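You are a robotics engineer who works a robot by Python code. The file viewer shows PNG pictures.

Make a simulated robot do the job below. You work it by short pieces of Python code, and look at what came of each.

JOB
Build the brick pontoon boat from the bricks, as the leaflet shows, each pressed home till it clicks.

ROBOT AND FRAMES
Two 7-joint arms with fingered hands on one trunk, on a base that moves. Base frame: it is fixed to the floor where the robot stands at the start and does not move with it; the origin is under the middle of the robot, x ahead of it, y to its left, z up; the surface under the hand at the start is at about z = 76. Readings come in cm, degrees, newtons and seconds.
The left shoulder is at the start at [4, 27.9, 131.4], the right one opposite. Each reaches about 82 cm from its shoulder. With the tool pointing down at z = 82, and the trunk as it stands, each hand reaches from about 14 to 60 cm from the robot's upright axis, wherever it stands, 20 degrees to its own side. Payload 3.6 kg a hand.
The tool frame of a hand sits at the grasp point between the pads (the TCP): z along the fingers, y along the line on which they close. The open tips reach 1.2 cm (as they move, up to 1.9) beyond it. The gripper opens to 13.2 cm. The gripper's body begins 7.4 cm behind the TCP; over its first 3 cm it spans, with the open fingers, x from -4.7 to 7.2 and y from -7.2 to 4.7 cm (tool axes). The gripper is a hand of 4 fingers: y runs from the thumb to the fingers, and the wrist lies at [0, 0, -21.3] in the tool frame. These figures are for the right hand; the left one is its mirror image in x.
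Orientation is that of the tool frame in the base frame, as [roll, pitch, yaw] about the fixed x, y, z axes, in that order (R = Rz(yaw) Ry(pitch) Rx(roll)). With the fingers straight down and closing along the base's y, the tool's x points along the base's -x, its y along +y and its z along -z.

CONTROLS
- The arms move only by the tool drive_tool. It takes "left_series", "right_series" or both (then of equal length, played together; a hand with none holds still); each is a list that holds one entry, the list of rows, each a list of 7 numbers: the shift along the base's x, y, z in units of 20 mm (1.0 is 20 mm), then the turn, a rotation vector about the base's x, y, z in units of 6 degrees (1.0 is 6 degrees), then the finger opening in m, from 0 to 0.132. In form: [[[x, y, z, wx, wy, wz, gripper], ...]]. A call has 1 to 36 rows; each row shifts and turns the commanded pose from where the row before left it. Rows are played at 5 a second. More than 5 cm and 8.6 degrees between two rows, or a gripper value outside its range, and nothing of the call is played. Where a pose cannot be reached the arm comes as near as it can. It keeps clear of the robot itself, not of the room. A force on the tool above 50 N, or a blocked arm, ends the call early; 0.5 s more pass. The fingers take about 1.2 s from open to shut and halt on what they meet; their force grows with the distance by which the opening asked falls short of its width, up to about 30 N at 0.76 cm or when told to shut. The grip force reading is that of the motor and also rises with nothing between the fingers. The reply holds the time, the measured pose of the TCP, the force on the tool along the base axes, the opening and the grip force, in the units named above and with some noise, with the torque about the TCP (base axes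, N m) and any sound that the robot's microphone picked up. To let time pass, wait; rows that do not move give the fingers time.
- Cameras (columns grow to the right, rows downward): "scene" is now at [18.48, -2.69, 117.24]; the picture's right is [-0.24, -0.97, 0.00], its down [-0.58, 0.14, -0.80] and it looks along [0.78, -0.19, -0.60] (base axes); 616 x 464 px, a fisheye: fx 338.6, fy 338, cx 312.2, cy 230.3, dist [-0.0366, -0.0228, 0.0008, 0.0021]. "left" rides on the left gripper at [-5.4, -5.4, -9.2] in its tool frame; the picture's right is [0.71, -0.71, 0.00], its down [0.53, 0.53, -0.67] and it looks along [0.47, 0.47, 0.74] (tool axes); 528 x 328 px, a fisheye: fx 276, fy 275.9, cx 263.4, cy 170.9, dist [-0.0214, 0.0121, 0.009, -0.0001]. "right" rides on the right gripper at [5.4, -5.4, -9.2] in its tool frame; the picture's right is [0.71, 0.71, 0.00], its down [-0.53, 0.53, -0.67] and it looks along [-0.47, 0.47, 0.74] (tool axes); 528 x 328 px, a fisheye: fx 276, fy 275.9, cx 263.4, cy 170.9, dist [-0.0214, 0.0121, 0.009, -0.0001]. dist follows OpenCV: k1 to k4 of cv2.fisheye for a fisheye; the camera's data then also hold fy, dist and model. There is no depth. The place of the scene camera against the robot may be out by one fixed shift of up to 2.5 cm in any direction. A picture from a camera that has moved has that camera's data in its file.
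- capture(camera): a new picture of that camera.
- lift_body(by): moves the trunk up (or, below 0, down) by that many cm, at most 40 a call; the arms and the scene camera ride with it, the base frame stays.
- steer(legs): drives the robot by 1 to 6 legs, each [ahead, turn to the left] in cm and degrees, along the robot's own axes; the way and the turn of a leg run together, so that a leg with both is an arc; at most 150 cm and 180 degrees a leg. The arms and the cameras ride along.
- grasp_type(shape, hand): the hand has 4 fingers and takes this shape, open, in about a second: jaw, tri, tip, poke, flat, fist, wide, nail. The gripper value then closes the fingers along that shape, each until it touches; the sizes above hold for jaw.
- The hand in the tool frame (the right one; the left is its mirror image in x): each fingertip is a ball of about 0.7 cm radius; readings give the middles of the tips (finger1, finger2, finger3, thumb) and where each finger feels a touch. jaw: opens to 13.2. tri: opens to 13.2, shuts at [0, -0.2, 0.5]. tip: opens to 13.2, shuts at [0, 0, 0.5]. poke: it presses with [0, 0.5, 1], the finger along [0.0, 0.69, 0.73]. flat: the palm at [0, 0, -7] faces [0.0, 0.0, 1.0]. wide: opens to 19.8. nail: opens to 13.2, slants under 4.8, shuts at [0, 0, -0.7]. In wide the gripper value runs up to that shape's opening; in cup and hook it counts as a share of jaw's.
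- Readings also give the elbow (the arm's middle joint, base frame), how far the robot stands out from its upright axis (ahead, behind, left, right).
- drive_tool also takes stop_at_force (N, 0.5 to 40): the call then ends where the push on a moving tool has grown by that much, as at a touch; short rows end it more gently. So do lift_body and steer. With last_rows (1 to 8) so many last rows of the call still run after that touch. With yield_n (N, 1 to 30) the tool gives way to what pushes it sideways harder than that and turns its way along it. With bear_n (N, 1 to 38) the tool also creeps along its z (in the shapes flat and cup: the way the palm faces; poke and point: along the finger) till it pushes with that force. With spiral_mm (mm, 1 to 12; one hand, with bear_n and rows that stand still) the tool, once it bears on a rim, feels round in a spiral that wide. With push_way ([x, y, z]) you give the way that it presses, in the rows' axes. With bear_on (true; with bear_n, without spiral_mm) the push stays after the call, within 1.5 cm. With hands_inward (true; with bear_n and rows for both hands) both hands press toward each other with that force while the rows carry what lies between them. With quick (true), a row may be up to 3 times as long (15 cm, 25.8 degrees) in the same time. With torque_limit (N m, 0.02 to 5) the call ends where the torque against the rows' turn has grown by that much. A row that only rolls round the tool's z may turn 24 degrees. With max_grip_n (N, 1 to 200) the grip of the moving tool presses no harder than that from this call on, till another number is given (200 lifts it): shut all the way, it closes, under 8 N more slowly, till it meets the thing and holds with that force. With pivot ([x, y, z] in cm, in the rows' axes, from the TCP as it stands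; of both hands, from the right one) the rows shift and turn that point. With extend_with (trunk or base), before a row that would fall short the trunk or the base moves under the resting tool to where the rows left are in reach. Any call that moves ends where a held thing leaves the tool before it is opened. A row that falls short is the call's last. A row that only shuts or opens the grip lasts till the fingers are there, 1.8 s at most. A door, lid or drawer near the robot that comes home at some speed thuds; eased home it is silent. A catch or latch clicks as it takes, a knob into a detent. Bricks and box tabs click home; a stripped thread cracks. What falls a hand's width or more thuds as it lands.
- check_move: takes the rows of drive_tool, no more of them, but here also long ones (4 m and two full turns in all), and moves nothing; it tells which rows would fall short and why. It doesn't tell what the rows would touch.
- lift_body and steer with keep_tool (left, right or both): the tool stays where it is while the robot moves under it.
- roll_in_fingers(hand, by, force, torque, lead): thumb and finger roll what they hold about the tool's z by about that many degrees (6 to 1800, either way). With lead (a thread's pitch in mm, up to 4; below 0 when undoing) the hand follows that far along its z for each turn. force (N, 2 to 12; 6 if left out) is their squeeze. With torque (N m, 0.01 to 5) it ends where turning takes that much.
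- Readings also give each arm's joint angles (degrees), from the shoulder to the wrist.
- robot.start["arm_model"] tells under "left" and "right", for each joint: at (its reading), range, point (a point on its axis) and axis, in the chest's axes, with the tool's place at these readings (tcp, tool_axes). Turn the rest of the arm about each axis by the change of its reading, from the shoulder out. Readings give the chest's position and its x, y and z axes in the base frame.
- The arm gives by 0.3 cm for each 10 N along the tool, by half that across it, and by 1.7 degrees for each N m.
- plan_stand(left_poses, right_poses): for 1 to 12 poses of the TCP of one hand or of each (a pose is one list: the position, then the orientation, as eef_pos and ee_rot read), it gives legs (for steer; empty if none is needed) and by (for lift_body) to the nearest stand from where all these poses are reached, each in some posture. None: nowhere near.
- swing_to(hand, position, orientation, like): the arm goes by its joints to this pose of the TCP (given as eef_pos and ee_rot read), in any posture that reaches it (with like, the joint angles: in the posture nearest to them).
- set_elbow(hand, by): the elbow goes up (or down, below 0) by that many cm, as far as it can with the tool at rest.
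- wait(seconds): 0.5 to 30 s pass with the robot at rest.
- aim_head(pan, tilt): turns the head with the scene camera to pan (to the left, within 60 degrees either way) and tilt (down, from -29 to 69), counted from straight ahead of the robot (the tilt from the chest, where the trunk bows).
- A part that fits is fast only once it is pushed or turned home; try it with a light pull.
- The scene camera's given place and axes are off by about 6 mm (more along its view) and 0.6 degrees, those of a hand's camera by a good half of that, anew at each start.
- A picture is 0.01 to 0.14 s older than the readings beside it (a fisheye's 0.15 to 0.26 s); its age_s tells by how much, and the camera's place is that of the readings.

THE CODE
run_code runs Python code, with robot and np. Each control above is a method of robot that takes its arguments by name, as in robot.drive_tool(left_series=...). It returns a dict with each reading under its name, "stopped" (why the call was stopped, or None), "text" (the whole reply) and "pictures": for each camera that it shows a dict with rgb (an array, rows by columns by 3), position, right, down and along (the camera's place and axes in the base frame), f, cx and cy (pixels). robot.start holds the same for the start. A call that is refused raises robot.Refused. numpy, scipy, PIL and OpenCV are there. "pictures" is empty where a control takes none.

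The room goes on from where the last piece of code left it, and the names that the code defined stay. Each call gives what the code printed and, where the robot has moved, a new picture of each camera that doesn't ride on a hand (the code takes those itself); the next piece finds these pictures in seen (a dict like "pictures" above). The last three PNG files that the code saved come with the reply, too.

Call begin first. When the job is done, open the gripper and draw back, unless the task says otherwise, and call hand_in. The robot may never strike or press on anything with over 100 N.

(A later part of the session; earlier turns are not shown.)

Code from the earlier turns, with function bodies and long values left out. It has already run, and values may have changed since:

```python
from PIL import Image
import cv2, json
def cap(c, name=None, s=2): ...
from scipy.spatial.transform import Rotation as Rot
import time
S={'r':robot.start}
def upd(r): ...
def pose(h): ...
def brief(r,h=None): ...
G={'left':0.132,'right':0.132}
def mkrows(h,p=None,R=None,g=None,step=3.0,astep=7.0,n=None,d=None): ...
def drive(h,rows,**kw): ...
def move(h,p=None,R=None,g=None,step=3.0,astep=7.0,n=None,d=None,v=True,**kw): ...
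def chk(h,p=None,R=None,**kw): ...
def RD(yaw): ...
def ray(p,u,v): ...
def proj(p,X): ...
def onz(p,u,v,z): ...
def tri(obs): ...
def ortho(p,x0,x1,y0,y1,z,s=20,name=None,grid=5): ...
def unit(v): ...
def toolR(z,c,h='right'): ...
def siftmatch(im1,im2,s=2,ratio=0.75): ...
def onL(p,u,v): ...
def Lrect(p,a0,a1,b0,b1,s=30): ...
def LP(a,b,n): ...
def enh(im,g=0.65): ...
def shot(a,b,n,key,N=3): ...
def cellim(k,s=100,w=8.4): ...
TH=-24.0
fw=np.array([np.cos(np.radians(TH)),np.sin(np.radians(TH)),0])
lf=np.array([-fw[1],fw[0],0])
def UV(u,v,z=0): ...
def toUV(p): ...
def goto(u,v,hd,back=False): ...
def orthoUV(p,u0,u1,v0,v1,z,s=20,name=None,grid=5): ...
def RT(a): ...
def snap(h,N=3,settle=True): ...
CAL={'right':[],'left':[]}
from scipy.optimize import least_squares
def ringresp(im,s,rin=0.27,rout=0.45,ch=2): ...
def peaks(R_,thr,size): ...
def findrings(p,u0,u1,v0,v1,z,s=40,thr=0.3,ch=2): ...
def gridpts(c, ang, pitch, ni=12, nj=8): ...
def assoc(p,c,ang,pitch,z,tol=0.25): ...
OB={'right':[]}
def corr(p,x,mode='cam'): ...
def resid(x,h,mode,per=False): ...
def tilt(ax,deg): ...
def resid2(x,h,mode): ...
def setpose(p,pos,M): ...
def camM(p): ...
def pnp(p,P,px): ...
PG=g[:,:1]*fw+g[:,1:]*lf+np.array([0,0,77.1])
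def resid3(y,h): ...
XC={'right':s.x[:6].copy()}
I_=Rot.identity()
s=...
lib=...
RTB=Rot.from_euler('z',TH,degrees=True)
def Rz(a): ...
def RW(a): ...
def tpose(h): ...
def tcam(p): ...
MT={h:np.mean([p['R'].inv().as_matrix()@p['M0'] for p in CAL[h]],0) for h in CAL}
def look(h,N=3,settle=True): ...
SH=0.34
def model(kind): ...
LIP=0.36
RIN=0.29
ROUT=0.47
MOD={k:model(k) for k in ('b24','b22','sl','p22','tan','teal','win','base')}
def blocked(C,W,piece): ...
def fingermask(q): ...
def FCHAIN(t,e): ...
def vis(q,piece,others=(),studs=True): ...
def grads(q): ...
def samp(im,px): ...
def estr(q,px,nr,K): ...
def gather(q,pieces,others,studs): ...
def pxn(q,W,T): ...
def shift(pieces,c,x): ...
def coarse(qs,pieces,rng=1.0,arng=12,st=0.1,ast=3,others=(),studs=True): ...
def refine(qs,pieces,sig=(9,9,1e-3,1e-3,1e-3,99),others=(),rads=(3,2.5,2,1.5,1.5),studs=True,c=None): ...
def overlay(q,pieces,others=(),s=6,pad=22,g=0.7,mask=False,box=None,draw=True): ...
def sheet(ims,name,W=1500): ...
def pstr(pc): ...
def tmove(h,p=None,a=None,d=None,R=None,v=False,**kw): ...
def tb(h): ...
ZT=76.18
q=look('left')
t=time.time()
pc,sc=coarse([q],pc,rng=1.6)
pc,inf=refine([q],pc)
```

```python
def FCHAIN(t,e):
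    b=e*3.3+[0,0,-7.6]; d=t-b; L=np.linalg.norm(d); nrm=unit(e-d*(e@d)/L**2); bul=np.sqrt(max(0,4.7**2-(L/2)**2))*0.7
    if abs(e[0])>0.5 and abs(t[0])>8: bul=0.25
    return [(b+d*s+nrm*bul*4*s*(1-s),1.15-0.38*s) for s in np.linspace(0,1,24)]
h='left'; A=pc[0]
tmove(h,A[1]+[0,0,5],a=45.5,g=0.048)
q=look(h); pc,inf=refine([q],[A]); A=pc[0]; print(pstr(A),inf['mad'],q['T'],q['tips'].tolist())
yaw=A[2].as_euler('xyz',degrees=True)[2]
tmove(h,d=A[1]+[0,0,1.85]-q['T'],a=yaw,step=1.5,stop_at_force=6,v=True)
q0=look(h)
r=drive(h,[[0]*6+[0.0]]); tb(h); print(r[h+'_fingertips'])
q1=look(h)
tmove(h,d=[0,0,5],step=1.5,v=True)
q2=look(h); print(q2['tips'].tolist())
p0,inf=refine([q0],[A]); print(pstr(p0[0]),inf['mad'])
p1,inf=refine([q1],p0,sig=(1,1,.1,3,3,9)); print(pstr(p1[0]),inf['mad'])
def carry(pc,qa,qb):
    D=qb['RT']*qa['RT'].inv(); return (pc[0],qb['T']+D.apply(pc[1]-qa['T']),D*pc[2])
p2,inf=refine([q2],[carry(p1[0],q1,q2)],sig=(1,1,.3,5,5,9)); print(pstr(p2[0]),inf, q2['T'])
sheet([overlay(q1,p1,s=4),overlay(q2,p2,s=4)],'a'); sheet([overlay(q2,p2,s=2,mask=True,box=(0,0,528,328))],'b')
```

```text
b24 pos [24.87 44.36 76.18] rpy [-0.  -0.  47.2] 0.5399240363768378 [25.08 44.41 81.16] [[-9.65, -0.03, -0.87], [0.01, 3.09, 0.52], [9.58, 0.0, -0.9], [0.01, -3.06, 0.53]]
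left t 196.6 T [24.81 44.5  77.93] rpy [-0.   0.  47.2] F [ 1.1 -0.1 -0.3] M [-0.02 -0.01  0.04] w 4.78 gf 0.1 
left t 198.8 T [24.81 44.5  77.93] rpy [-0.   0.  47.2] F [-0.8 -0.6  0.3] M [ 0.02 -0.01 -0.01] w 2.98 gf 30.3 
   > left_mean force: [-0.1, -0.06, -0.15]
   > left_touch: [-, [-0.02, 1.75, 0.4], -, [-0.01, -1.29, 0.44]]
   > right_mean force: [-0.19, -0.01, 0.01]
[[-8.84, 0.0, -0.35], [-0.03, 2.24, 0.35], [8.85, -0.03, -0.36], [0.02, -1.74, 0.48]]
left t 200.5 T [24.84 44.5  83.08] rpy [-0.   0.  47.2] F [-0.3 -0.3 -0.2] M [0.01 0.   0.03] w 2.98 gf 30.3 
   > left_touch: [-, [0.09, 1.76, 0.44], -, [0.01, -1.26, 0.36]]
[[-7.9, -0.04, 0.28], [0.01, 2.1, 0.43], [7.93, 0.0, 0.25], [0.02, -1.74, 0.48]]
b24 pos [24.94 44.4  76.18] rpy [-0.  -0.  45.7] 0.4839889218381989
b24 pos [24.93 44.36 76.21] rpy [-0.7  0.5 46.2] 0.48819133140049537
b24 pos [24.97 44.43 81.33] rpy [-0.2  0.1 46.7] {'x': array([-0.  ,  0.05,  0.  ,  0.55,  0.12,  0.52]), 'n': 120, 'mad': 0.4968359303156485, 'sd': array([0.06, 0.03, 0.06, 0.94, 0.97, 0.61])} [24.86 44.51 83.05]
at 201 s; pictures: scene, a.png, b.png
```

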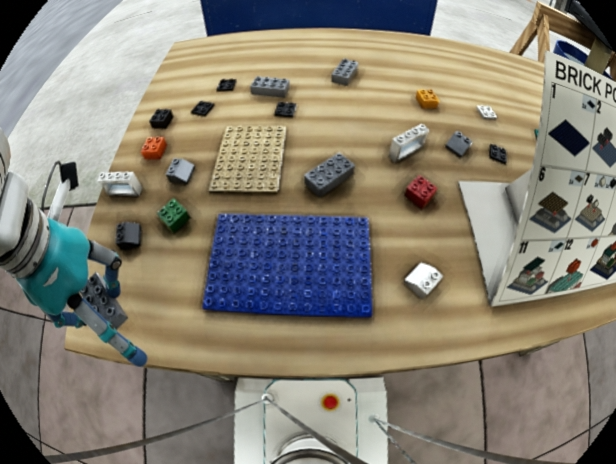

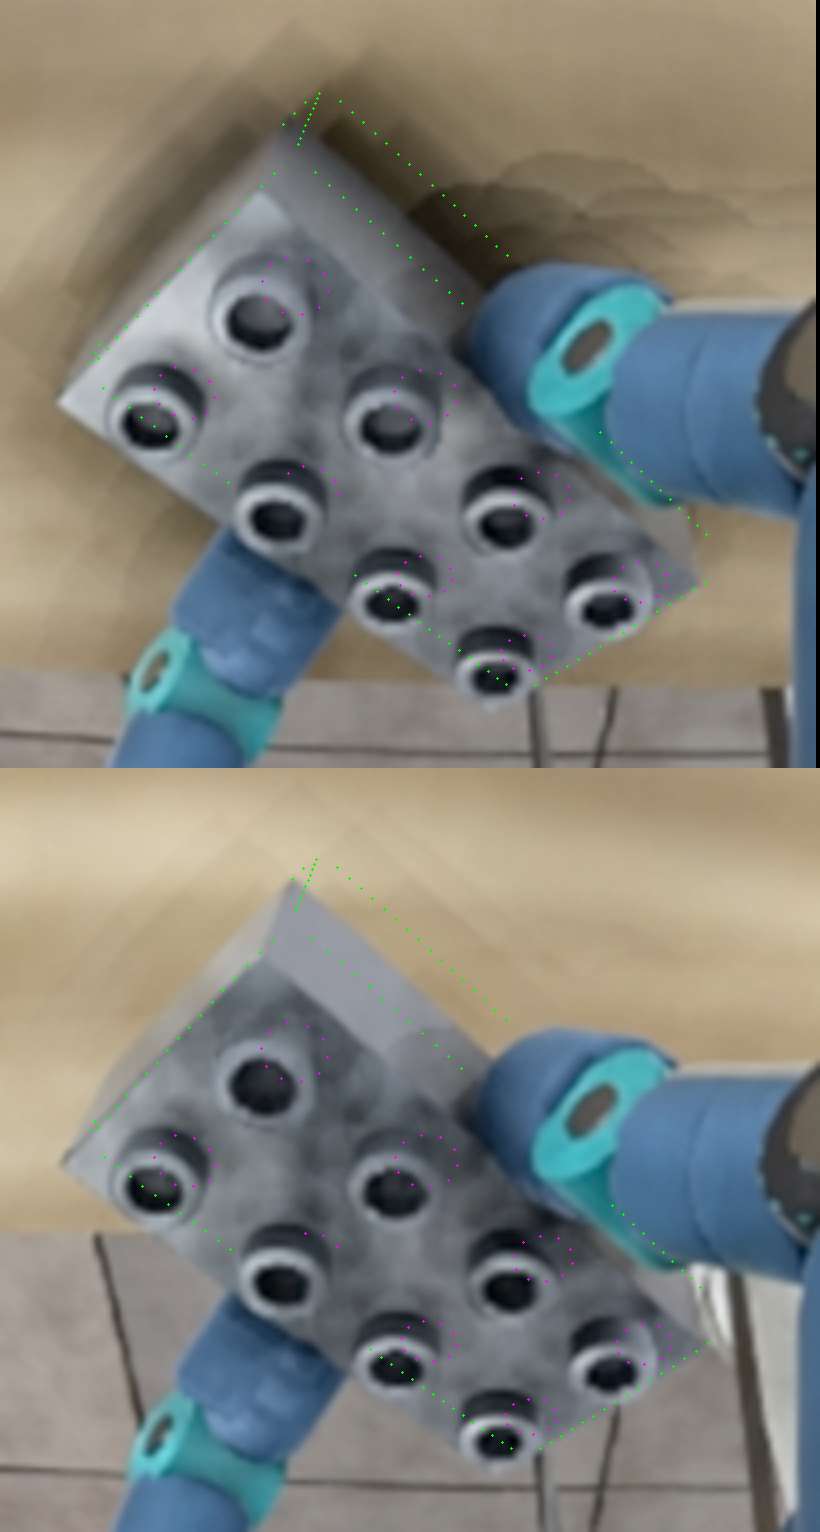

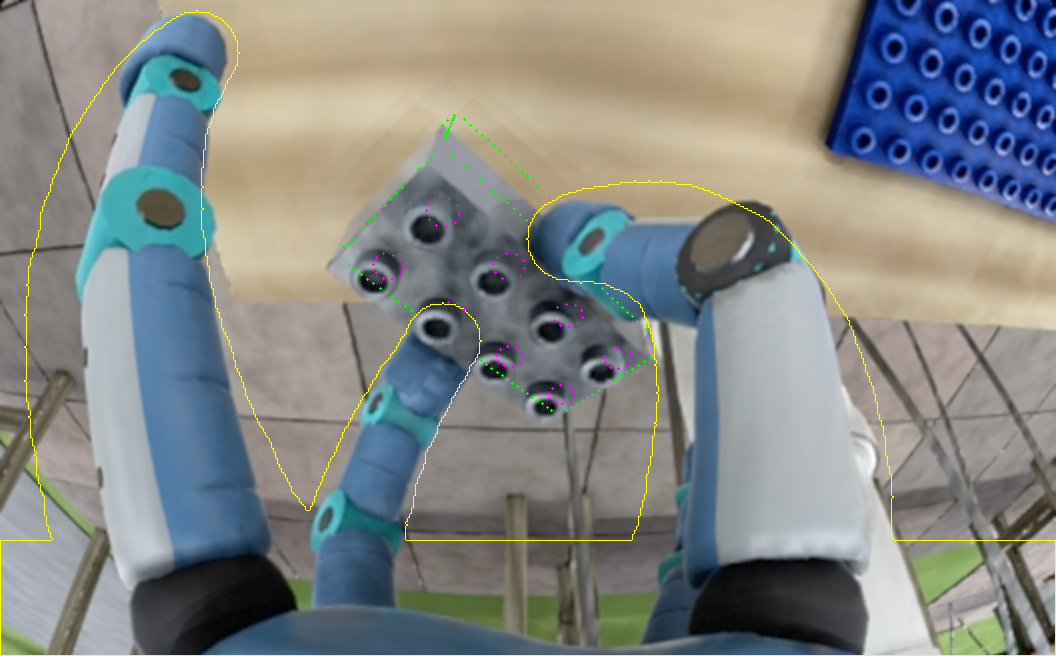

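```python
for i in range(3):
    r=upd(robot.wait(seconds=1.5)); print(r['left_fingertips'],r['left_grip_width'])
q2=look(h)
p2,sc=coarse([q2],p2,rng=0.6,arng=6,ast=2); p2,inf=refine([q2],p2,sig=(1,1,.3,5,5,9)); print(pstr(p2[0]),sc,inf,q2['T'])
p0,sc=coarse([q0],p0,rng=0.6,arng=6,ast=2); p0,inf=refine([q0],p0); print(pstr(p0[0]),sc,inf['mad'],q0['T'])
sheet([overlay(q0,p0,s=3),overlay(q2,p2,s=4)],'a')
upd(robot.aim_head(pan=40,tilt=62)); ps=cap('scene',s=3)
```

```text
[[-7.9, -0.04, 0.28], [0.01, 2.1, 0.43], [7.93, 0.0, 0.25], [0.02, -1.74, 0.48]] 2.98
[[-7.64, -0.07, 0.15], [0.01, 2.1, 0.43], [7.73, 0.04, 0.35], [0.02, -1.74, 0.48]] 3.03
[[-7.46, 0.06, 0.44], [0.01, 2.1, 0.43], [7.55, -0.05, 0.32], [0.02, -1.74, 0.48]] 3.03
b24 pos [24.73 44.72 81.47] rpy [-0.5 -0.5 45.8] 0.6644432785636051 {'x': array([ 0.16, -0.01,  0.14,  0.21, -0.64, -0.92]), 'n': 272, 'mad': 0.4804019417396662, 'sd': array([0.03, 0.01, 0.03, 0.43, 0.43, 0.24])} [24.85 44.5  83.05]
b24 pos [24.94 44.4  76.18] rpy [-0.  -0.  45.6] 0.7786899002261464 0.48309567221537275 [24.81 44.49 77.94]
at 208 s; pictures: scene, a.png, scene.png
```

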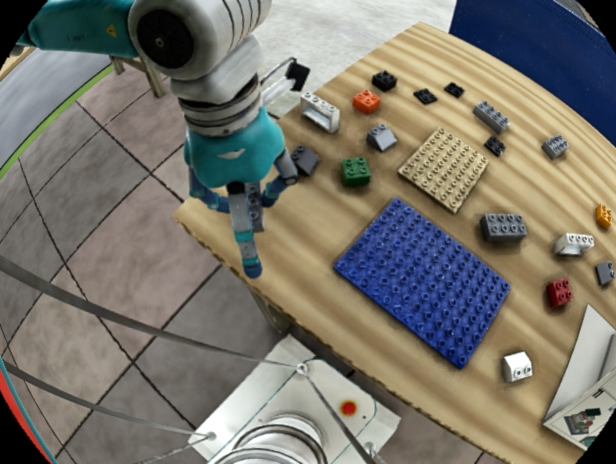

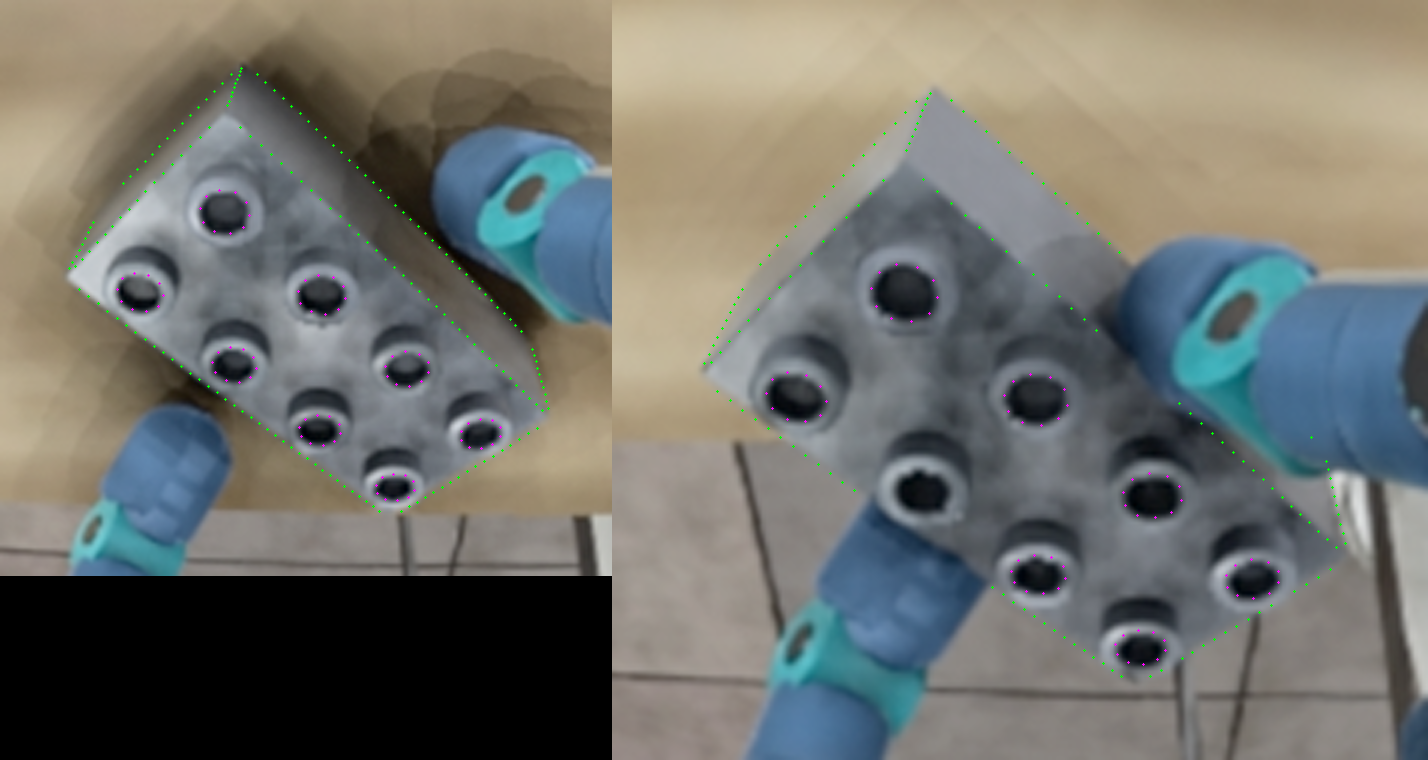

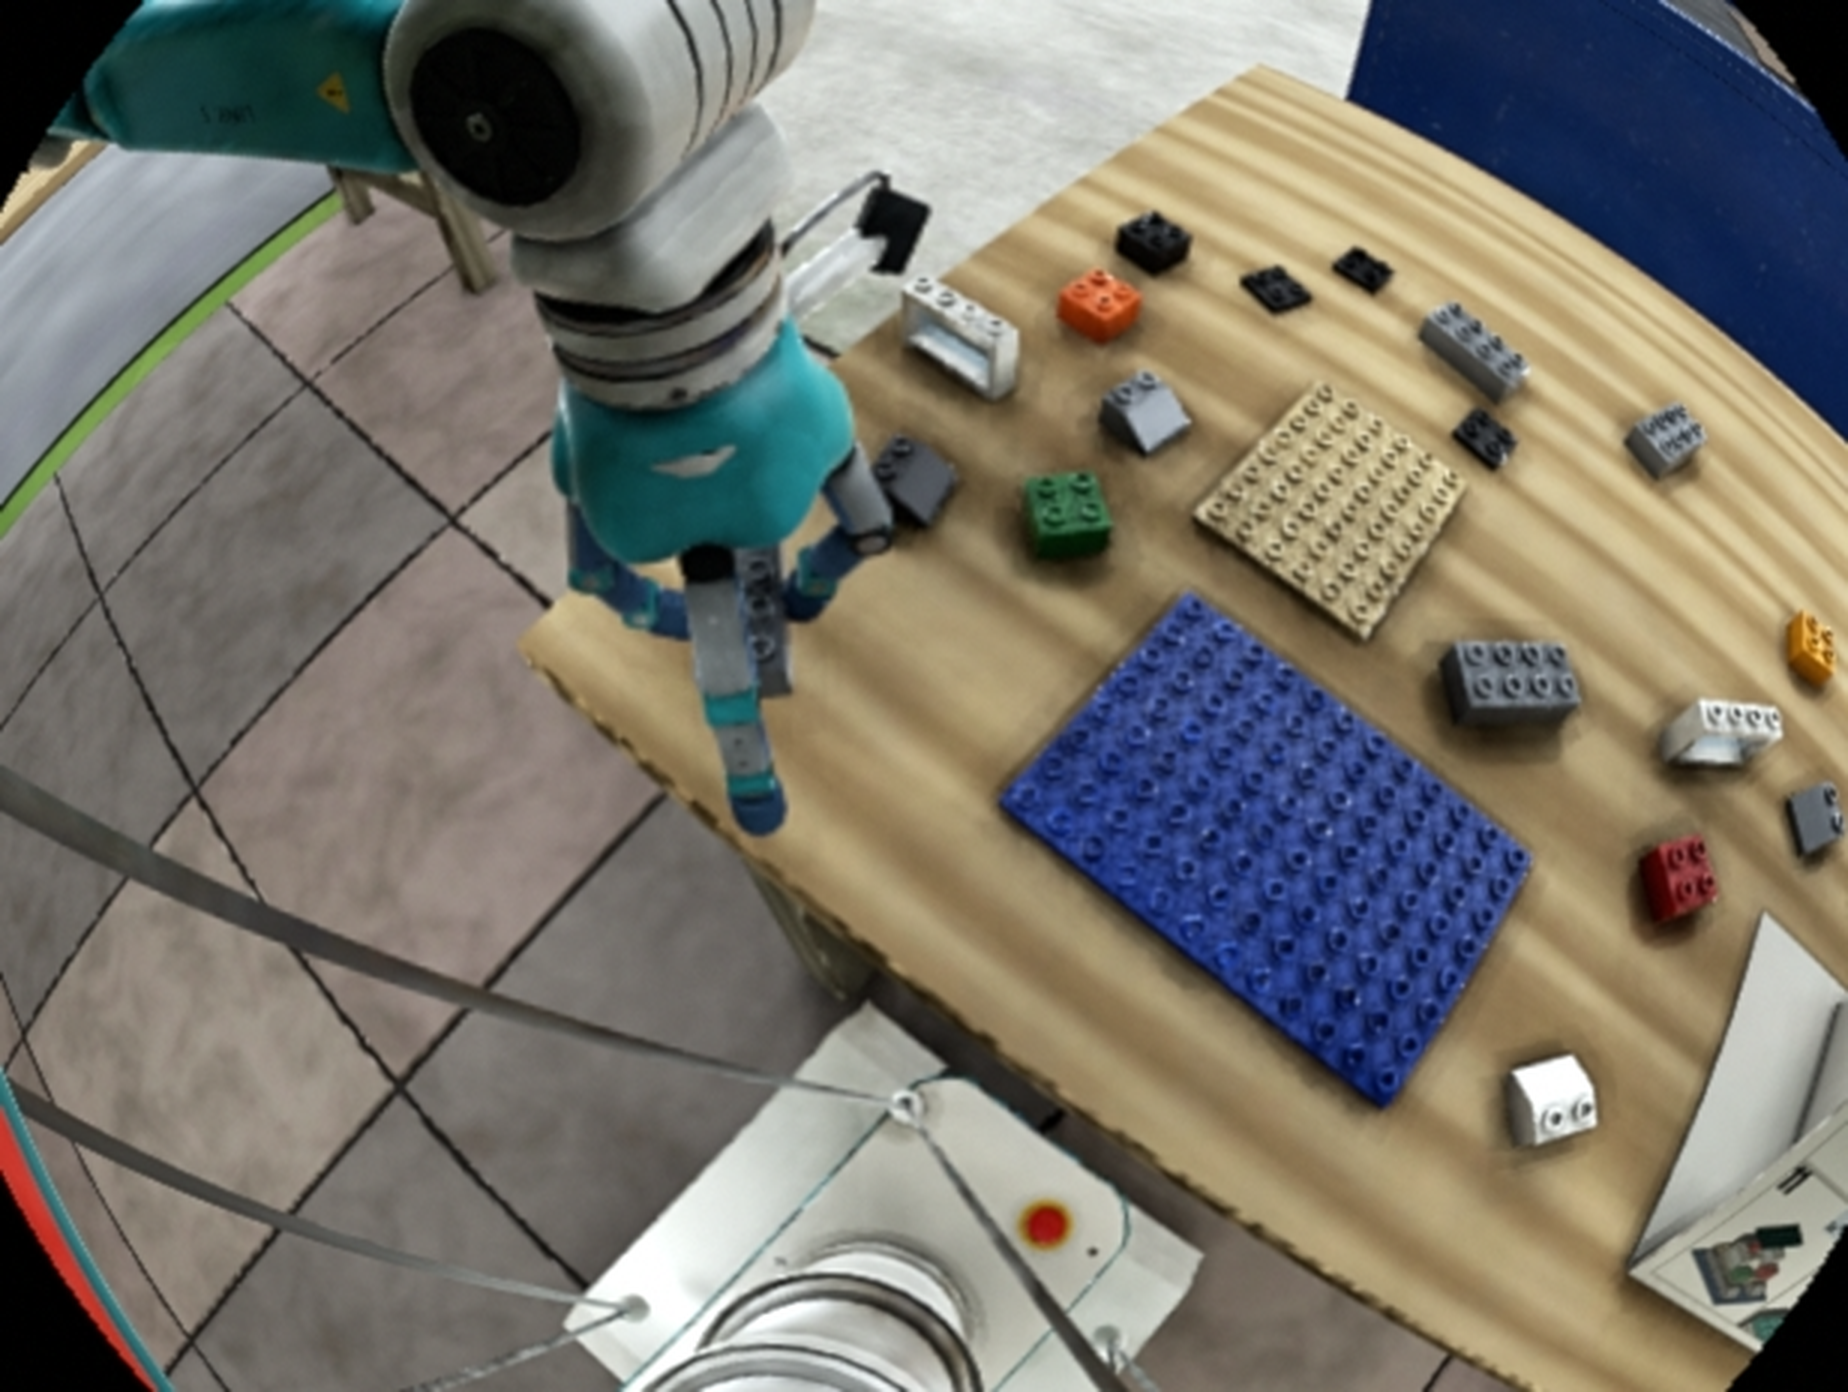

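```python
def shapefit(q,pc,rads=(3,2.5,2,1.5,1.5,1.5),sig=(1,1,1,5,5,9)):
    kind=pc[0]; m=MOD[kind]; P=m['P']; K=m['K']; B=np.zeros((5,)+P.shape)
    e=K==0
    B[0,e,0]=np.where(np.abs(np.abs(P[e,0])-m['a'])<1e-6,np.sign(P[e,0]),0); B[0,e,1]=np.where(np.abs(np.abs(P[e,1])-m['b'])<1e-6,np.sign(P[e,1]),0)
    B[1,:,2]=np.minimum(P[:,2]/m['H'],1); B[2,~e,2]=1
    rad=np.stack([m['T'][:,1],-m['T'][:,0],0*P[:,0]],1); B[3,K==1]=rad[K==1]; B[4,K==2]=rad[K==2]
    ok=vis(q,pc); x=np.zeros(11)
    def W_(x): return pc[1]+x[:3]+(Rot.from_rotvec(x[3:6],degrees=True)*pc[2]).apply((P+np.tensordot(x[6:],B,1))[ok])
    T=pc[2].apply(m['T'][ok]); K=K[ok]
    for r_ in rads:
        px,nr=pxn(q,W_(x),T); o=np.arange(-r_,r_+.01,.125)
        e=estr(q,px[:,None]+o[None,:,None]*nr[:,None],nr[:,None],K[:,None])
        lm=np.zeros_like(e,bool); lm[:,1:-1]=(e[:,1:-1]>=e[:,:-2])&(e[:,1:-1]>e[:,2:])
        e2=np.where(lm,e*np.exp(-o**2/(2*r_**2)),0); k=e2.argmax(1); em=e2.max(1); w=np.sqrt(np.tanh(em/.7))*(em>.1); tg=px+o[k][:,None]*nr
        s=least_squares(lambda x:np.r_[w*((proj(q,W_(x))-tg)*nr).sum(1),x[:6]/np.array(sig)*.5,x[6:]/.6],x,loss='cauchy',f_scale=0.5); x=s.x
    return x,np.median(np.abs(s.fun))
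np.set_printoptions(precision=3)
print('dx dy dz rx ry rz | margin H SH RIN ROUT')
print(shapefit(q2,p2[0])); print(shapefit(q0,p0[0])); print(shapefit(q0,p0[0],sig=(1,1,1,.2,.2,9))); print(shapefit(q,A,sig=(1,1,1,.2,.2,9)))
BASE=('base',np.array([32.58,24.59,ZT]),Rz(-92.3))
for hh in ('right','left'):
    for k in (0,1,2,3):
        qq=tcam(CAL[hh][k]); b,inf=refine([qq],[BASE],sig=(1,1,1,.3,.3,3)); print(hh,pstr(b[0]),round(inf['mad'],2),shapefit(qq,b[0],sig=(1,1,1,.3,.3,3)))
np.set_printoptions(precision=2)
```

```text
dx dy dz rx ry rz | margin H SH RIN ROUT
(array([ 0.009,  0.007, -0.015,  0.172,  0.479,  0.024, -0.016, -0.002,  0.071, -0.028, -0.009]), np.float64(0.21665099871581578))
(array([-0.011,  0.031, -0.126,  0.501,  0.2  , -0.165, -0.009,  0.081,  0.07 , -0.022, -0.012]), np.float64(0.20660471845041906))
(array([-0.003,  0.028, -0.102,  0.433,  0.058, -0.18 , -0.009,  0.065,  0.063, -0.022, -0.011]), np.float64(0.22931551299715625))
(array([ 0.249, -0.018,  0.937,  0.107, -0.762, -1.849, -0.013, -0.951,  0.065, -0.023, -0.009]), np.float64(0.20095940049076674))
right base pos [32.55 24.55 76.13] rpy [ -0.2  -0.3 -92.2] 0.27 (array([-0.01 ,  0.005,  0.591,  0.018, -0.084, -0.015,  0.022, -0.673,  0.117, -0.03 ,  0.007]), np.float64(0.24897529816747377))
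right base pos [32.59 24.57 76.19] rpy [ -0.3   0.3 -92.1] 0.26 (array([-0.005,  0.009, -0.038, -0.156, -0.249, -0.02 , -0.006, -0.003,  0.092, -0.04 ,  0.017]), np.float64(0.22821447825965122))
right base pos [32.71 24.57 76.04] rpy [ -0.1   0.2 -92.2] 0.26 (array([-0.001,  0.022, -0.021, -0.02 ,  0.037, -0.03 , -0.009, -0.002,  0.077, -0.032,  0.006]), np.float64(0.2481989822339545))
right base pos [32.62 24.62 76.04] rpy [ -0.2   0.3 -92.1] 0.49 (array([-0.014,  0.016, -0.028, -0.324, -0.478, -0.024, -0.016, -0.002,  0.14 , -0.06 , -0.24 ]), np.float64(0.12623968721419754))
left base pos [32.49 24.62 76.28] rpy [  0.6  -0.3 -92.7] 0.49 (array([ 0.014, -0.024,  0.009,  0.167, -0.063, -0.058, -0.04 ,  0.001,  0.081, -0.045,  0.005]), np.float64(0.12876001268161602))
left base pos [32.6  24.63 76.19] rpy [  0.6   0.2 -92.7] 0.26 (array([ 0.011,  0.004, -0.17 ,  0.223,  0.09 , -0.055,  0.079, -0.015,  0.22 , -0.032, -0.002]), np.float64(0.23876603996371723))
left base pos [32.66 24.45 76.2 ] rpy [  0.3   0.5 -92.7] 0.49 (array([-0.   ,  0.009, -0.082,  0.062,  0.282,  0.003,  0.016, -0.007,  0.145, -0.048,  0.009]), np.float64(0.13842001065181647))
left base pos [32.57 24.62 76.13] rpy [ -0.2   0.5 -92.8] 0.49 (array([ 0.   ,  0.026, -0.048, -0.017,  0.184,  0.016,  0.008, -0.004,  0.115, -0.035,  0.009]), np.float64(0.249219812955029))
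at 208 s; pictures: none, as the robot has not moved
```

```python
lib=lib.replace("SH=0.34","SH=0.42").replace("LIP=0.36;RIN=0.29;ROUT=0.47","LIP=0.36;RIN=0.262;ROUT=0.46").replace("a=ni*.8-.02;b=nj*.8-.02","a=ni*.8-.03;b=nj*.8-.03")
lib=lib.replace("J.append(Jq[good]);r.append(o[k][good])","ar=np.arange(len(k)); kk=np.clip(k,1,len(o)-2); den=e[ar,kk-1]-2*e[ar,kk]+e[ar,kk+1]; sub=np.clip(0.5*(e[ar,kk-1]-e[ar,kk+1])/np.minimum(den,-1e-6),-.5,.5)*.25\n            J.append(Jq[good]);r.append((o[k]+sub)[good])")
lib=lib.replace("bul=np.sqrt(max(0,4.7**2-(L/2)**2))*0.85\n","bul=np.sqrt(max(0,4.7**2-(L/2)**2))*0.7\n    if abs(e[0])>0.5 and abs(t[0])>7: bul=0.35\n").replace("1.15-0.35*s","1.15-0.38*s")
open('lib.py','w').write(lib); exec(lib)
ZT=76.1
BASE=('base',np.array([32.58,24.59,ZT]),Rz(-92.3))
PLAN={'g1':('b24',3,6,.64,0),'g2':('b24',3,2,.64,0),'g3':('b24',7,6,.64,0),'g4':('b24',7,2,.64,0),
 's1':('sl',10,6,.64,0),'s2':('sl',10,2,.64,0),
 'p1':('p22',2,6,2.56,0),'p2':('p22',2,2,2.56,0),'p3':('p22',8,6,2.56,0),'p4':('p22',8,2,2.56,0),
 'tan':('tan',5,4,3.2,0),'blk':('b22',2,4,3.84,0),'wsl':('sl',6,4,3.84,0),'bsl':('sl',2,4,5.76,180),
 'red':('b22',8,6,3.84,0),'grn':('b22',8,2,3.84,0),'w1':('win',5,6.5,3.84,0),'w2':('win',5,1.5,3.84,0),
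 'teal':('teal',5,4,7.68,0),'org':('b22',5,4,8.32,0)}
DONE=[]
def target(n,B=None):
    B=B or BASE; k,i,j,z,a=PLAN[n]; return (k,B[1]+B[2].apply([(i-6)*1.6,(j-4)*1.6,z]),B[2]*Rz(a))
def struct(B=None): B=B or BASE; return [B]+[target(n,B) for n in DONE]
def inhand(pc,q): return (pc[0],q['RT'].inv().apply(pc[1]-q['T']),q['RT'].inv()*pc[2])
def fromhand(ih,q): return (ih[0],q['T']+q['RT'].apply(ih[1]),q['RT']*ih[2])
def yawof(R): return R.as_euler('xyz',degrees=True)[2]
def ihstr(ih): return 'inhand %s rpy %s'%(np.round(ih[1],2),np.round((RW(0)*ih[2]).as_euler('xyz',degrees=True),1))
def toolfor(ih,tg,dz=0,flip=0):
    R=tg[2]*Rz(flip)*ih[2].inv(); return tg[1]+[0,0,dz]-R.apply(ih[1]),R
def measure(h,n,ih,flip=0,hs=(.3,.3,.15,2,2,3),srch=0.3,show='a',N=3):
    global BASE
    q=look(h,N); held=fromhand(ih,q)
    st=struct()
    if srch: st,sc=coarse([q],st,rng=srch,arng=1,ast=1,st=0.1,others=[held])
    st,i1=refine([q],st,sig=(.5,.5,.15,.4,.4,2),others=[held],c=target(n,st[0])[1])
    hp,i2=refine([q],[held],sig=hs); hp=hp[0]
    tg=target(n,st[0]); tg=(tg[0],tg[1],tg[2]*Rz(flip))
    e=st[0][2].inv().apply(hp[1]-tg[1]); er=st[0][2].inv().apply((hp[2]*tg[2].inv()).as_rotvec(degrees=True))
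    print('err(i,j,z)',e,'rot',np.round(er,1),'| base',np.round(st[0][1],2),np.round(st[0][2].as_euler('xyz',degrees=True),1),'n',i1['n'],'mad %.2f'%i1['mad'],'| held n',i2['n'],'mad %.2f'%i2['mad'],ihstr(inhand(hp,q)))
    if show: sheet([overlay(q,st+[hp],s=3,box=(50,0,480,280))],show)
    return dict(q=q,st=st,hp=hp,tg=tg,e=e,er=er,ih=inhand(hp,q))
def servo(h,m,dz,off=(0,0),tiltgain=1.0,**kw):
    q=m['q']; hp=m['hp']; tg=m['tg']; rv=(tg[2]*hp[2].inv()).as_rotvec(degrees=True); rv[:2]*=tiltgain; D=Rot.from_rotvec(rv,degrees=True)
    goal=tg[1]+m['st'][0][2].apply([off[0],off[1],dz]); Tn=goal+D.apply(q['T']-hp[1]); d=Tn-q['T']
    n=int(max(1,np.ceil(np.linalg.norm(d)/0.8),np.ceil(np.linalg.norm(rv)/4)))
    row=list(RTB.apply(d)/n/2)+list(RTB.apply(rv)/n/6)+[G[h]]
    r=drive(h,[row]*n,**kw)
    if r['stopped']: tb(h)
    return r
for k in ('gx','gy','fm'): q2.pop(k,None)
p2,inf=refine([q2],p2,sig=(1,1,.3,5,5,9)); IH=inhand(p2[0],q2); print(ihstr(IH),inf['mad'])
upd(robot.aim_head(pan=0,tilt=66))
P,R=toolfor(IH,target('g1'),4,flip=180)
tmove(h,P+[0,0,2],R=R,v=True)
m=measure(h,'g1',IH,flip=180); IH=m['ih']
servo(h,m,1.0); m=measure(h,'g1',IH,flip=180); IH=m['ih']
```

```text
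inhand [-0.08  0.23  1.62] rpy [-0.1 -0.2 -1.3] 0.22713159084050863
left t 210.9 T [35.83 29.25 84.34] rpy [ 0.2 -0.  88.9] F [ 0.1 -0.3 -0.1] M [ 0.01 -0.01  0.  ] w 3.02 gf 29.7 
   > left_touch: [-, [-0.01, 1.79, 0.33], -, [-0.01, -1.34, 0.43]]
err(i,j,z) [-0.1  -0.2   5.93] rot [-0.2  0.2 -0. ] | base [32.42 24.68 76.13] [  0.1   0.4 -92.7] n 862 mad 0.32 | held n 265 mad 0.29 inhand [-0.12  0.19  1.58] rpy [-0.1 -0.5 -1.5]
err(i,j,z) [0.04 0.13 1.02] rot [ 0.1 -0.4  0.1] | base [32.61 24.47 76.11] [  0.2   0.5 -92.6] n 884 mad 0.41 | held n 265 mad 0.24 inhand [-0.09  0.17  1.58] rpy [-0.  -0.5 -1.3]
at 214 s; pictures: scene, a.png
```

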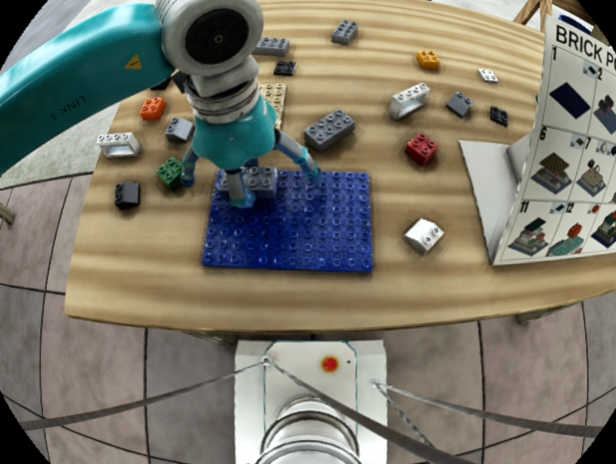

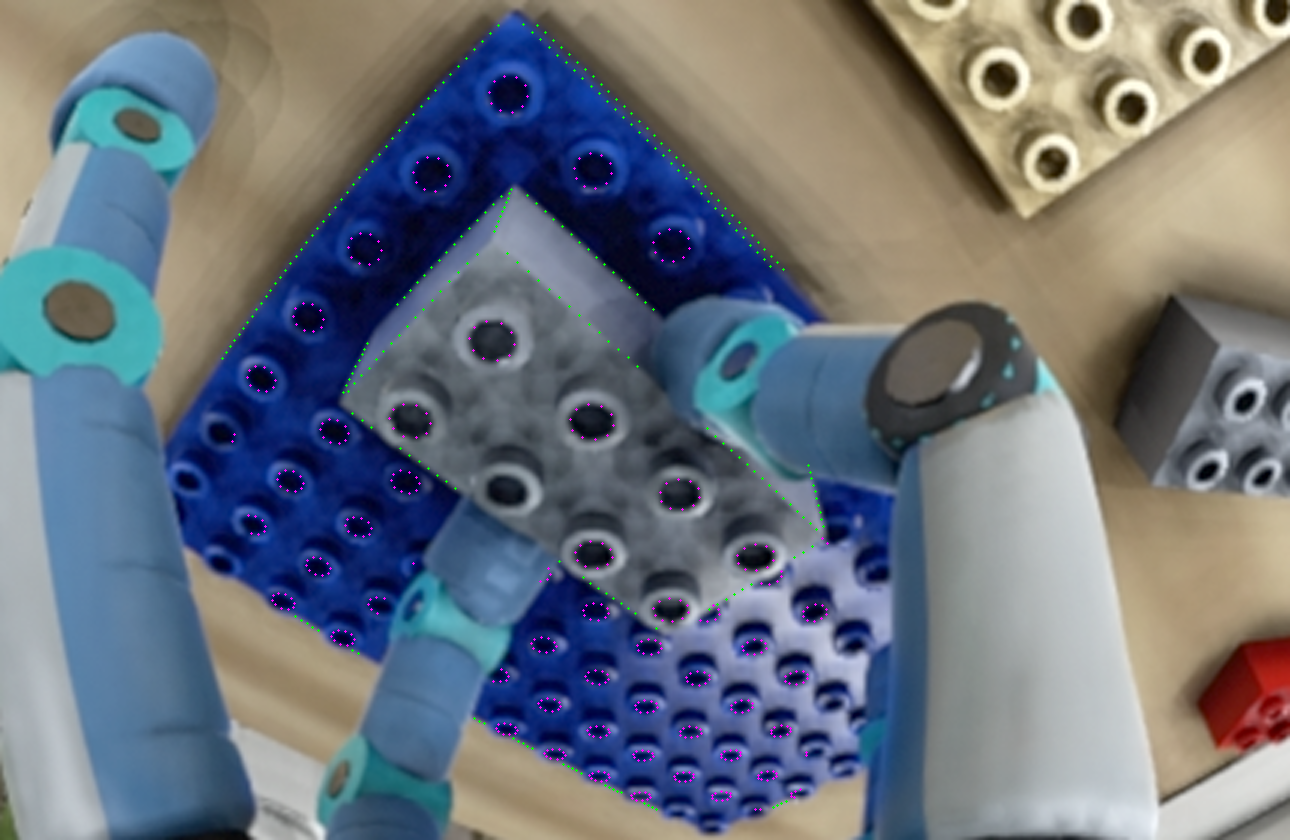

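```python
servo(h,m,0.62); m=measure(h,'g1',IH,flip=180,srch=0); IH=m['ih']
if np.abs(m['e'][:2]).max()>0.05:
    servo(h,m,0.55); m=measure(h,'g1',IH,flip=180,srch=0); IH=m['ih']
def down(h,dist,f=4,step=0.1,**kw):
    n=int(np.ceil(dist/step)); r=drive(h,[[0,0,-dist/n/2,0,0,0,G[h]]]*n,stop_at_force=f,**kw)
    if not r['stopped']: tb(h)
    else: tb(h)
    return r
down(h,0.8,f=4)
m=measure(h,'g1',IH,flip=180,srch=0); IH=m['ih']
```

```text
err(i,j,z) [0.1  0.08 0.61] rot [-0.7  0.6 -1.1] | base [32.72 24.56 76.2 ] [  0.6  -0.2 -91.4] n 635 mad 0.57 | held n 260 mad 0.28 inhand [-0.1   0.14  1.59] rpy [ 0.2 -0.3 -1.3]
err(i,j,z) [-0.15 -0.04  0.59] rot [ 0.3 -0.5  1.1] | base [32.59 24.6  76.1 ] [  0.1   0.4 -92.6] n 845 mad 0.40 | held n 255 mad 0.24 inhand [-0.12  0.17  1.59] rpy [ 0.3 -0.3 -1.3]
left t 217.2 T [35.98 29.28 78.76] rpy [-0.6  0.5 89.8] F [0.6 0.5 2.6] M [-0.01 -0.02 -0.06] w 3.03 gf 29.7 STOP: stopped in row 5 (left hand): the force on the tool changed by as much as was asked; the commanded pose now lies on the row's line, as far along as the tool got
   > left_touch: [-, [0.04, 1.81, 0.42], -, [-0.01, -1.42, 0.35]]
   > stopped in row 5 (left hand): the force on the tool changed by as much as was asked; the commanded pose now lies on the row's line, as far along as the tool got
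err(i,j,z) [-0.15 -0.09  0.47] rot [-0.1  0.1  1.1] | base [32.5  24.62 76.04] [  0.1   0.4 -92.7] n 818 mad 0.39 | held n 270 mad 0.27 inhand [-0.15  0.16  1.56] rpy [ 0.6 -0.9 -1.3]
at 218 s; pictures: scene, a.png
```

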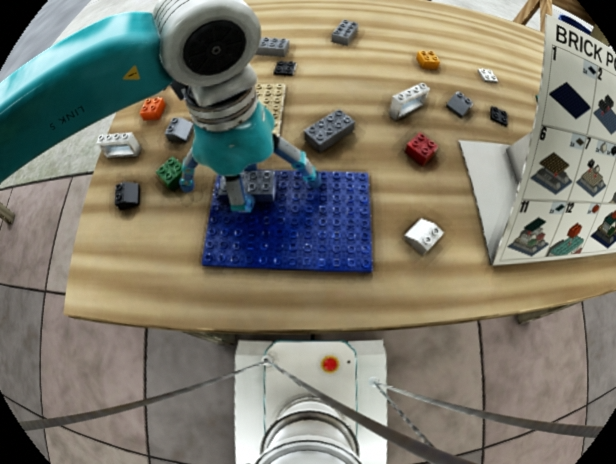

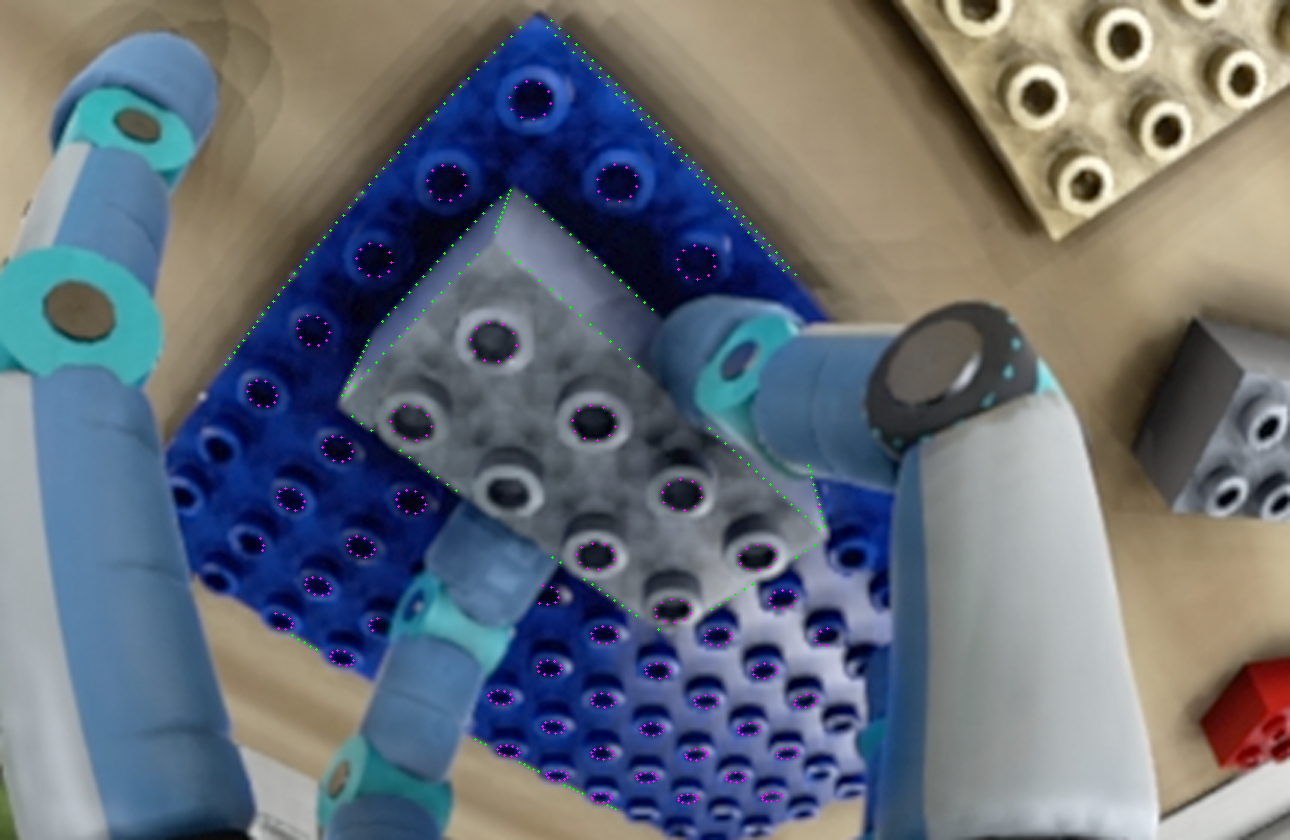

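```python
def measure(h,n,ih,flip=0,hs=(.3,.3,.15,2,2,3),srch=0.3,show='a',N=3,hsrch=0):
    q=look(h,N); held=fromhand(ih,q)
    st=struct()
    if srch: st,sc=coarse([q],st,rng=srch,arng=0,ast=1,st=0.05,others=[held])
    st,i1=refine([q],st,sig=(.5,.5,.15,.4,.4,2),others=[held],c=target(n,st[0])[1],rads=(4,3,3,2.5,2,2,1.5,1.5))
    if hsrch: held=coarse([q],[held],rng=hsrch,arng=4,ast=2,st=0.05)[0][0]
    hp,i2=refine([q],[held],sig=hs,rads=(3,3,2.5,2,1.5,1.5)); hp=hp[0]
    tg=target(n,st[0]); tg=(tg[0],tg[1],tg[2]*Rz(flip))
    e=st[0][2].inv().apply(hp[1]-tg[1]); er=st[0][2].inv().apply((hp[2]*tg[2].inv()).as_rotvec(degrees=True))
    print('err(i,j,z)',e,'rot',np.round(er,1),'| base',np.round(st[0][1],2),np.round(st[0][2].as_euler('xyz',degrees=True),1),'n',i1['n'],'mad %.2f'%i1['mad'],'| held n',i2['n'],'mad %.2f'%i2['mad'],ihstr(inhand(hp,q)))
    if show: sheet([overlay(q,st+[hp],s=3,box=(70,0,460,260))],show)
    return dict(q=q,st=st,hp=hp,tg=tg,e=e,er=er,ih=inhand(hp,q))
tmove(h,d=[0,0,0.25])
for it in range(4):
    m=measure(h,'g1',IH,flip=180); IH=m['ih']
    if np.abs(m['e'][:2]).max()<0.04 and abs(m['er'][2])<0.4: break
    servo(h,m,0.6)
down(h,0.8,f=4)
m=measure(h,'g1',IH,flip=180); IH=m['ih']
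```

```text
err(i,j,z) [-0.15 -0.08  0.58] rot [-0.4 -0.5  1.1] | base [32.59 24.6  76.09] [  0.2   0.5 -92.5] n 848 mad 0.39 | held n 257 mad 0.24 inhand [-0.13  0.16  1.59] rpy [ 0.8 -0.3 -1.3]
err(i,j,z) [-0.03  0.02  0.65] rot [0.2 0.1 0. ] | base [32.54 24.53 76.14] [  0.1   0.4 -92.6] n 824 mad 0.39 | held n 256 mad 0.24 inhand [-0.11  0.16  1.57] rpy [ 0.8 -0.3 -1.3]
left t 221.3 T [36.05 29.03 78.76] rpy [-1.1 -0.1 88.8] F [-0.6  0.8  2. ] M [ 0.01  0.06 -0.04] w 3.0 gf 30.0 STOP: stopped in row 5 (left hand): the force on the tool changed by as much as was asked; the commanded pose now lies on the row's line, as far along as the tool got
   > left_touch: [-, [-0.03, 1.81, 0.32], -, [0.1, -1.33, 0.39]]
   > stopped in row 5 (left hand): the force on the tool changed by as much as was asked; the commanded pose now lies on the row's line, as far along as the tool got
err(i,j,z) [-0.02  0.03  0.4 ] rot [-0.4  0.4 -0.1] | base [32.46 24.51 76.13] [  0.1   0.5 -92.5] n 802 mad 0.37 | held n 271 mad 0.24 inhand [-0.14  0.2   1.54] rpy [ 1.3 -0.6 -1.3]
at 222 s; pictures: scene, a.png
```

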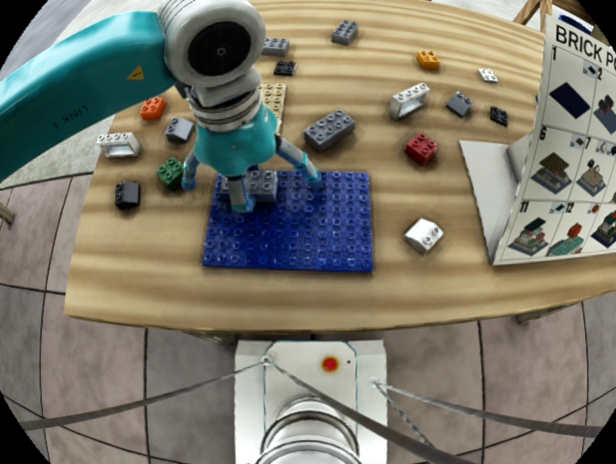

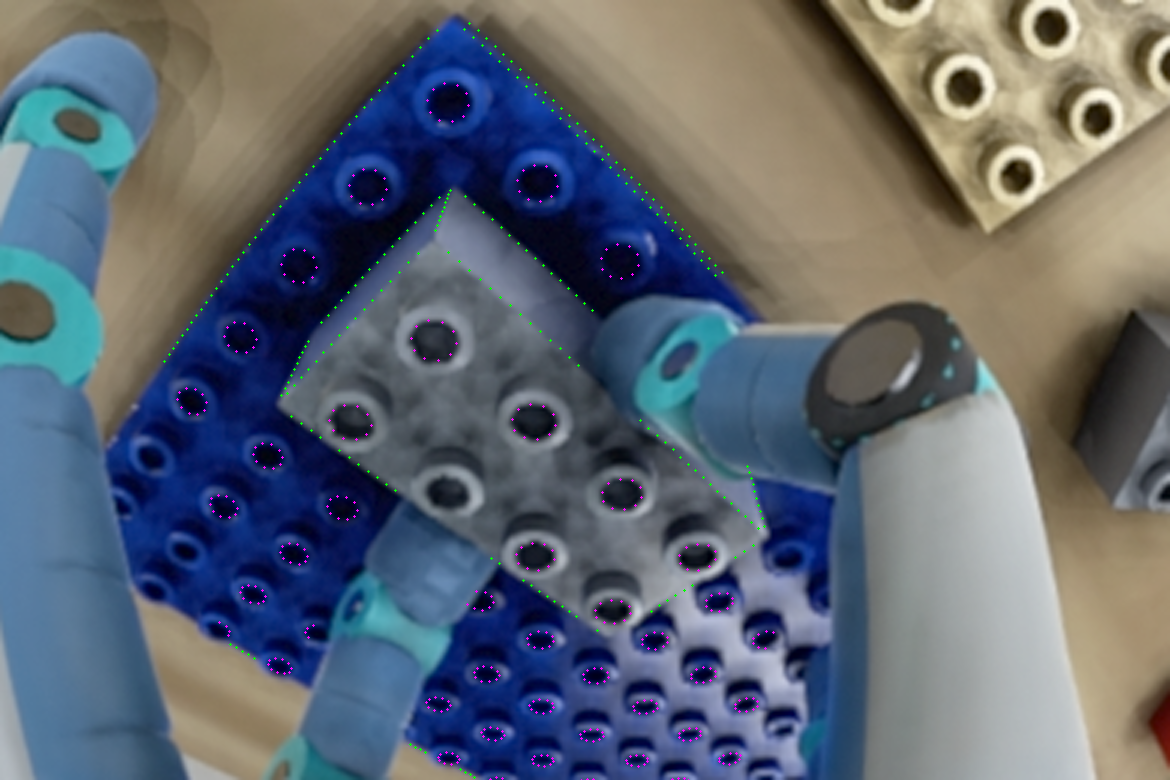

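```python
def bear(h,f,n=5,**kw):
    r=drive(h,[[0]*6+[G[h]]]*n,bear_n=f,**kw); tb(h); return r
r=bear(h,14,n=6)
m=measure(h,'g1',IH,flip=180,hs=(.3,.3,.3,3,3,3),hsrch=0.2); IH=m['ih']
```

```text
left t 223.2 T [36.15 29.   78.59] rpy [-1.1 -0.1 88.7] F [-3.2  2.3 13.6] M [0.02 0.08 0.  ] w 3.09 gf 30.7 
   > left_mean force: [-1.64, 2.92, 11.06]
   > left_touch: [-, [-0.02, 1.83, 0.27], -, [0.01, -1.4, 0.46]]
   > right_mean force: [0.21, -0.1, -0.07]
err(i,j,z) [-0.02  0.03  0.35] rot [-1.3  0.8 -0. ] | base [32.57 24.47 76.13] [  0.1   0.4 -92.5] n 762 mad 0.40 | held n 270 mad 0.25 inhand [-0.13  0.19  1.42] rpy [ 2.4 -1.1 -1.3]
at 224 s; pictures: scene, a.png
```

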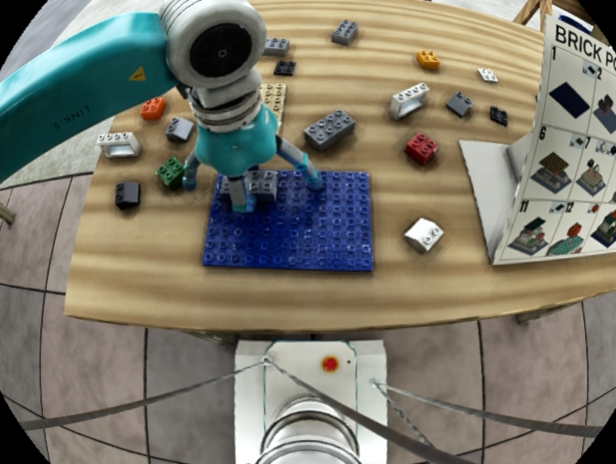

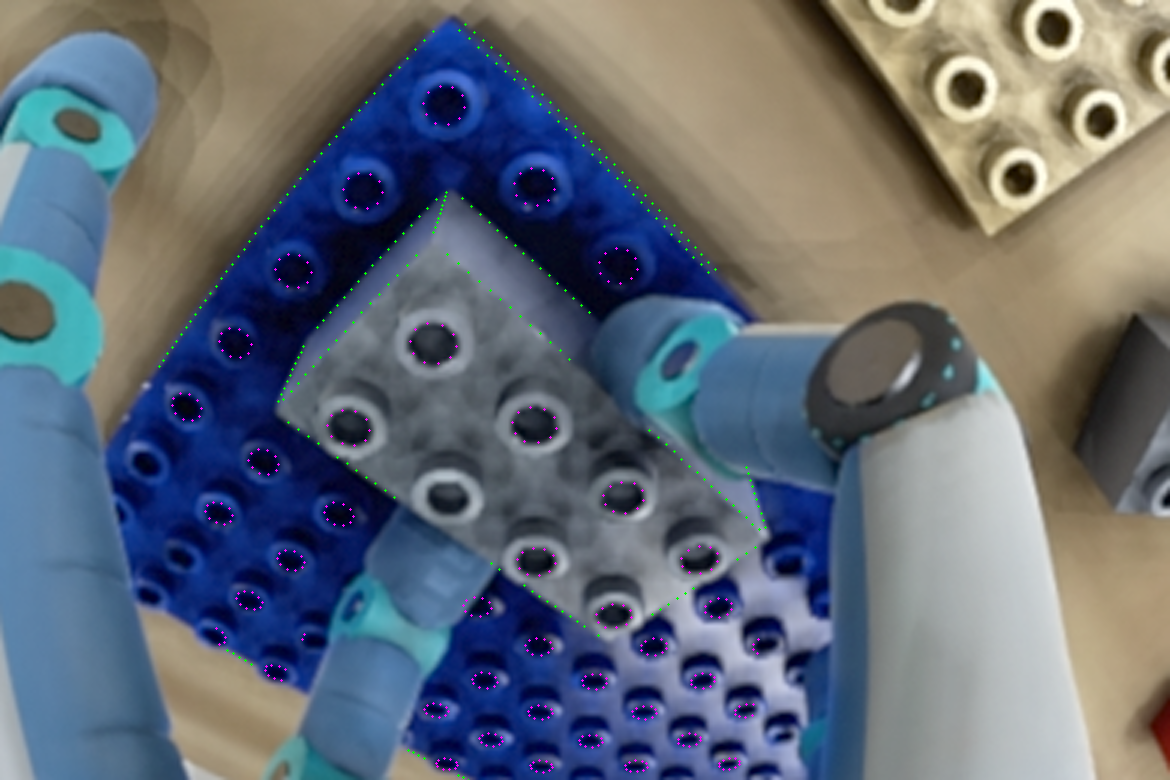

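```python
r=bear(h,24,n=6)
m=measure(h,'g1',IH,flip=180,hs=(.3,.3,.3,3,3,3),hsrch=0.2); IH=m['ih']
```

```text
left t 225.1 T [36.34 28.95 78.08] rpy [-1.2  0.  88.7] F [-2.7  4.3 23.4] M [ 0.    0.12 -0.06] w 3.27 gf 29.9 
   > left_mean force: [-1.6, 4.45, 19.37]
   > left_touch: [-, [-0.01, 1.96, 0.38], -, [-0.05, -1.36, 0.31]]
   > right_mean force: [-0.25, 0.06, -0.11]
   > heard: click
err(i,j,z) [-0.01  0.01  0.04] rot [-0.7  0.3 -0.1] | base [32.65 24.41 76.07] [  0.1   0.3 -92.4] n 718 mad 0.38 | held n 268 mad 0.26 inhand [-0.12  0.31  1.29] rpy [ 1.8 -0.6 -1.3]
at 226 s; pictures: scene, a.png
```

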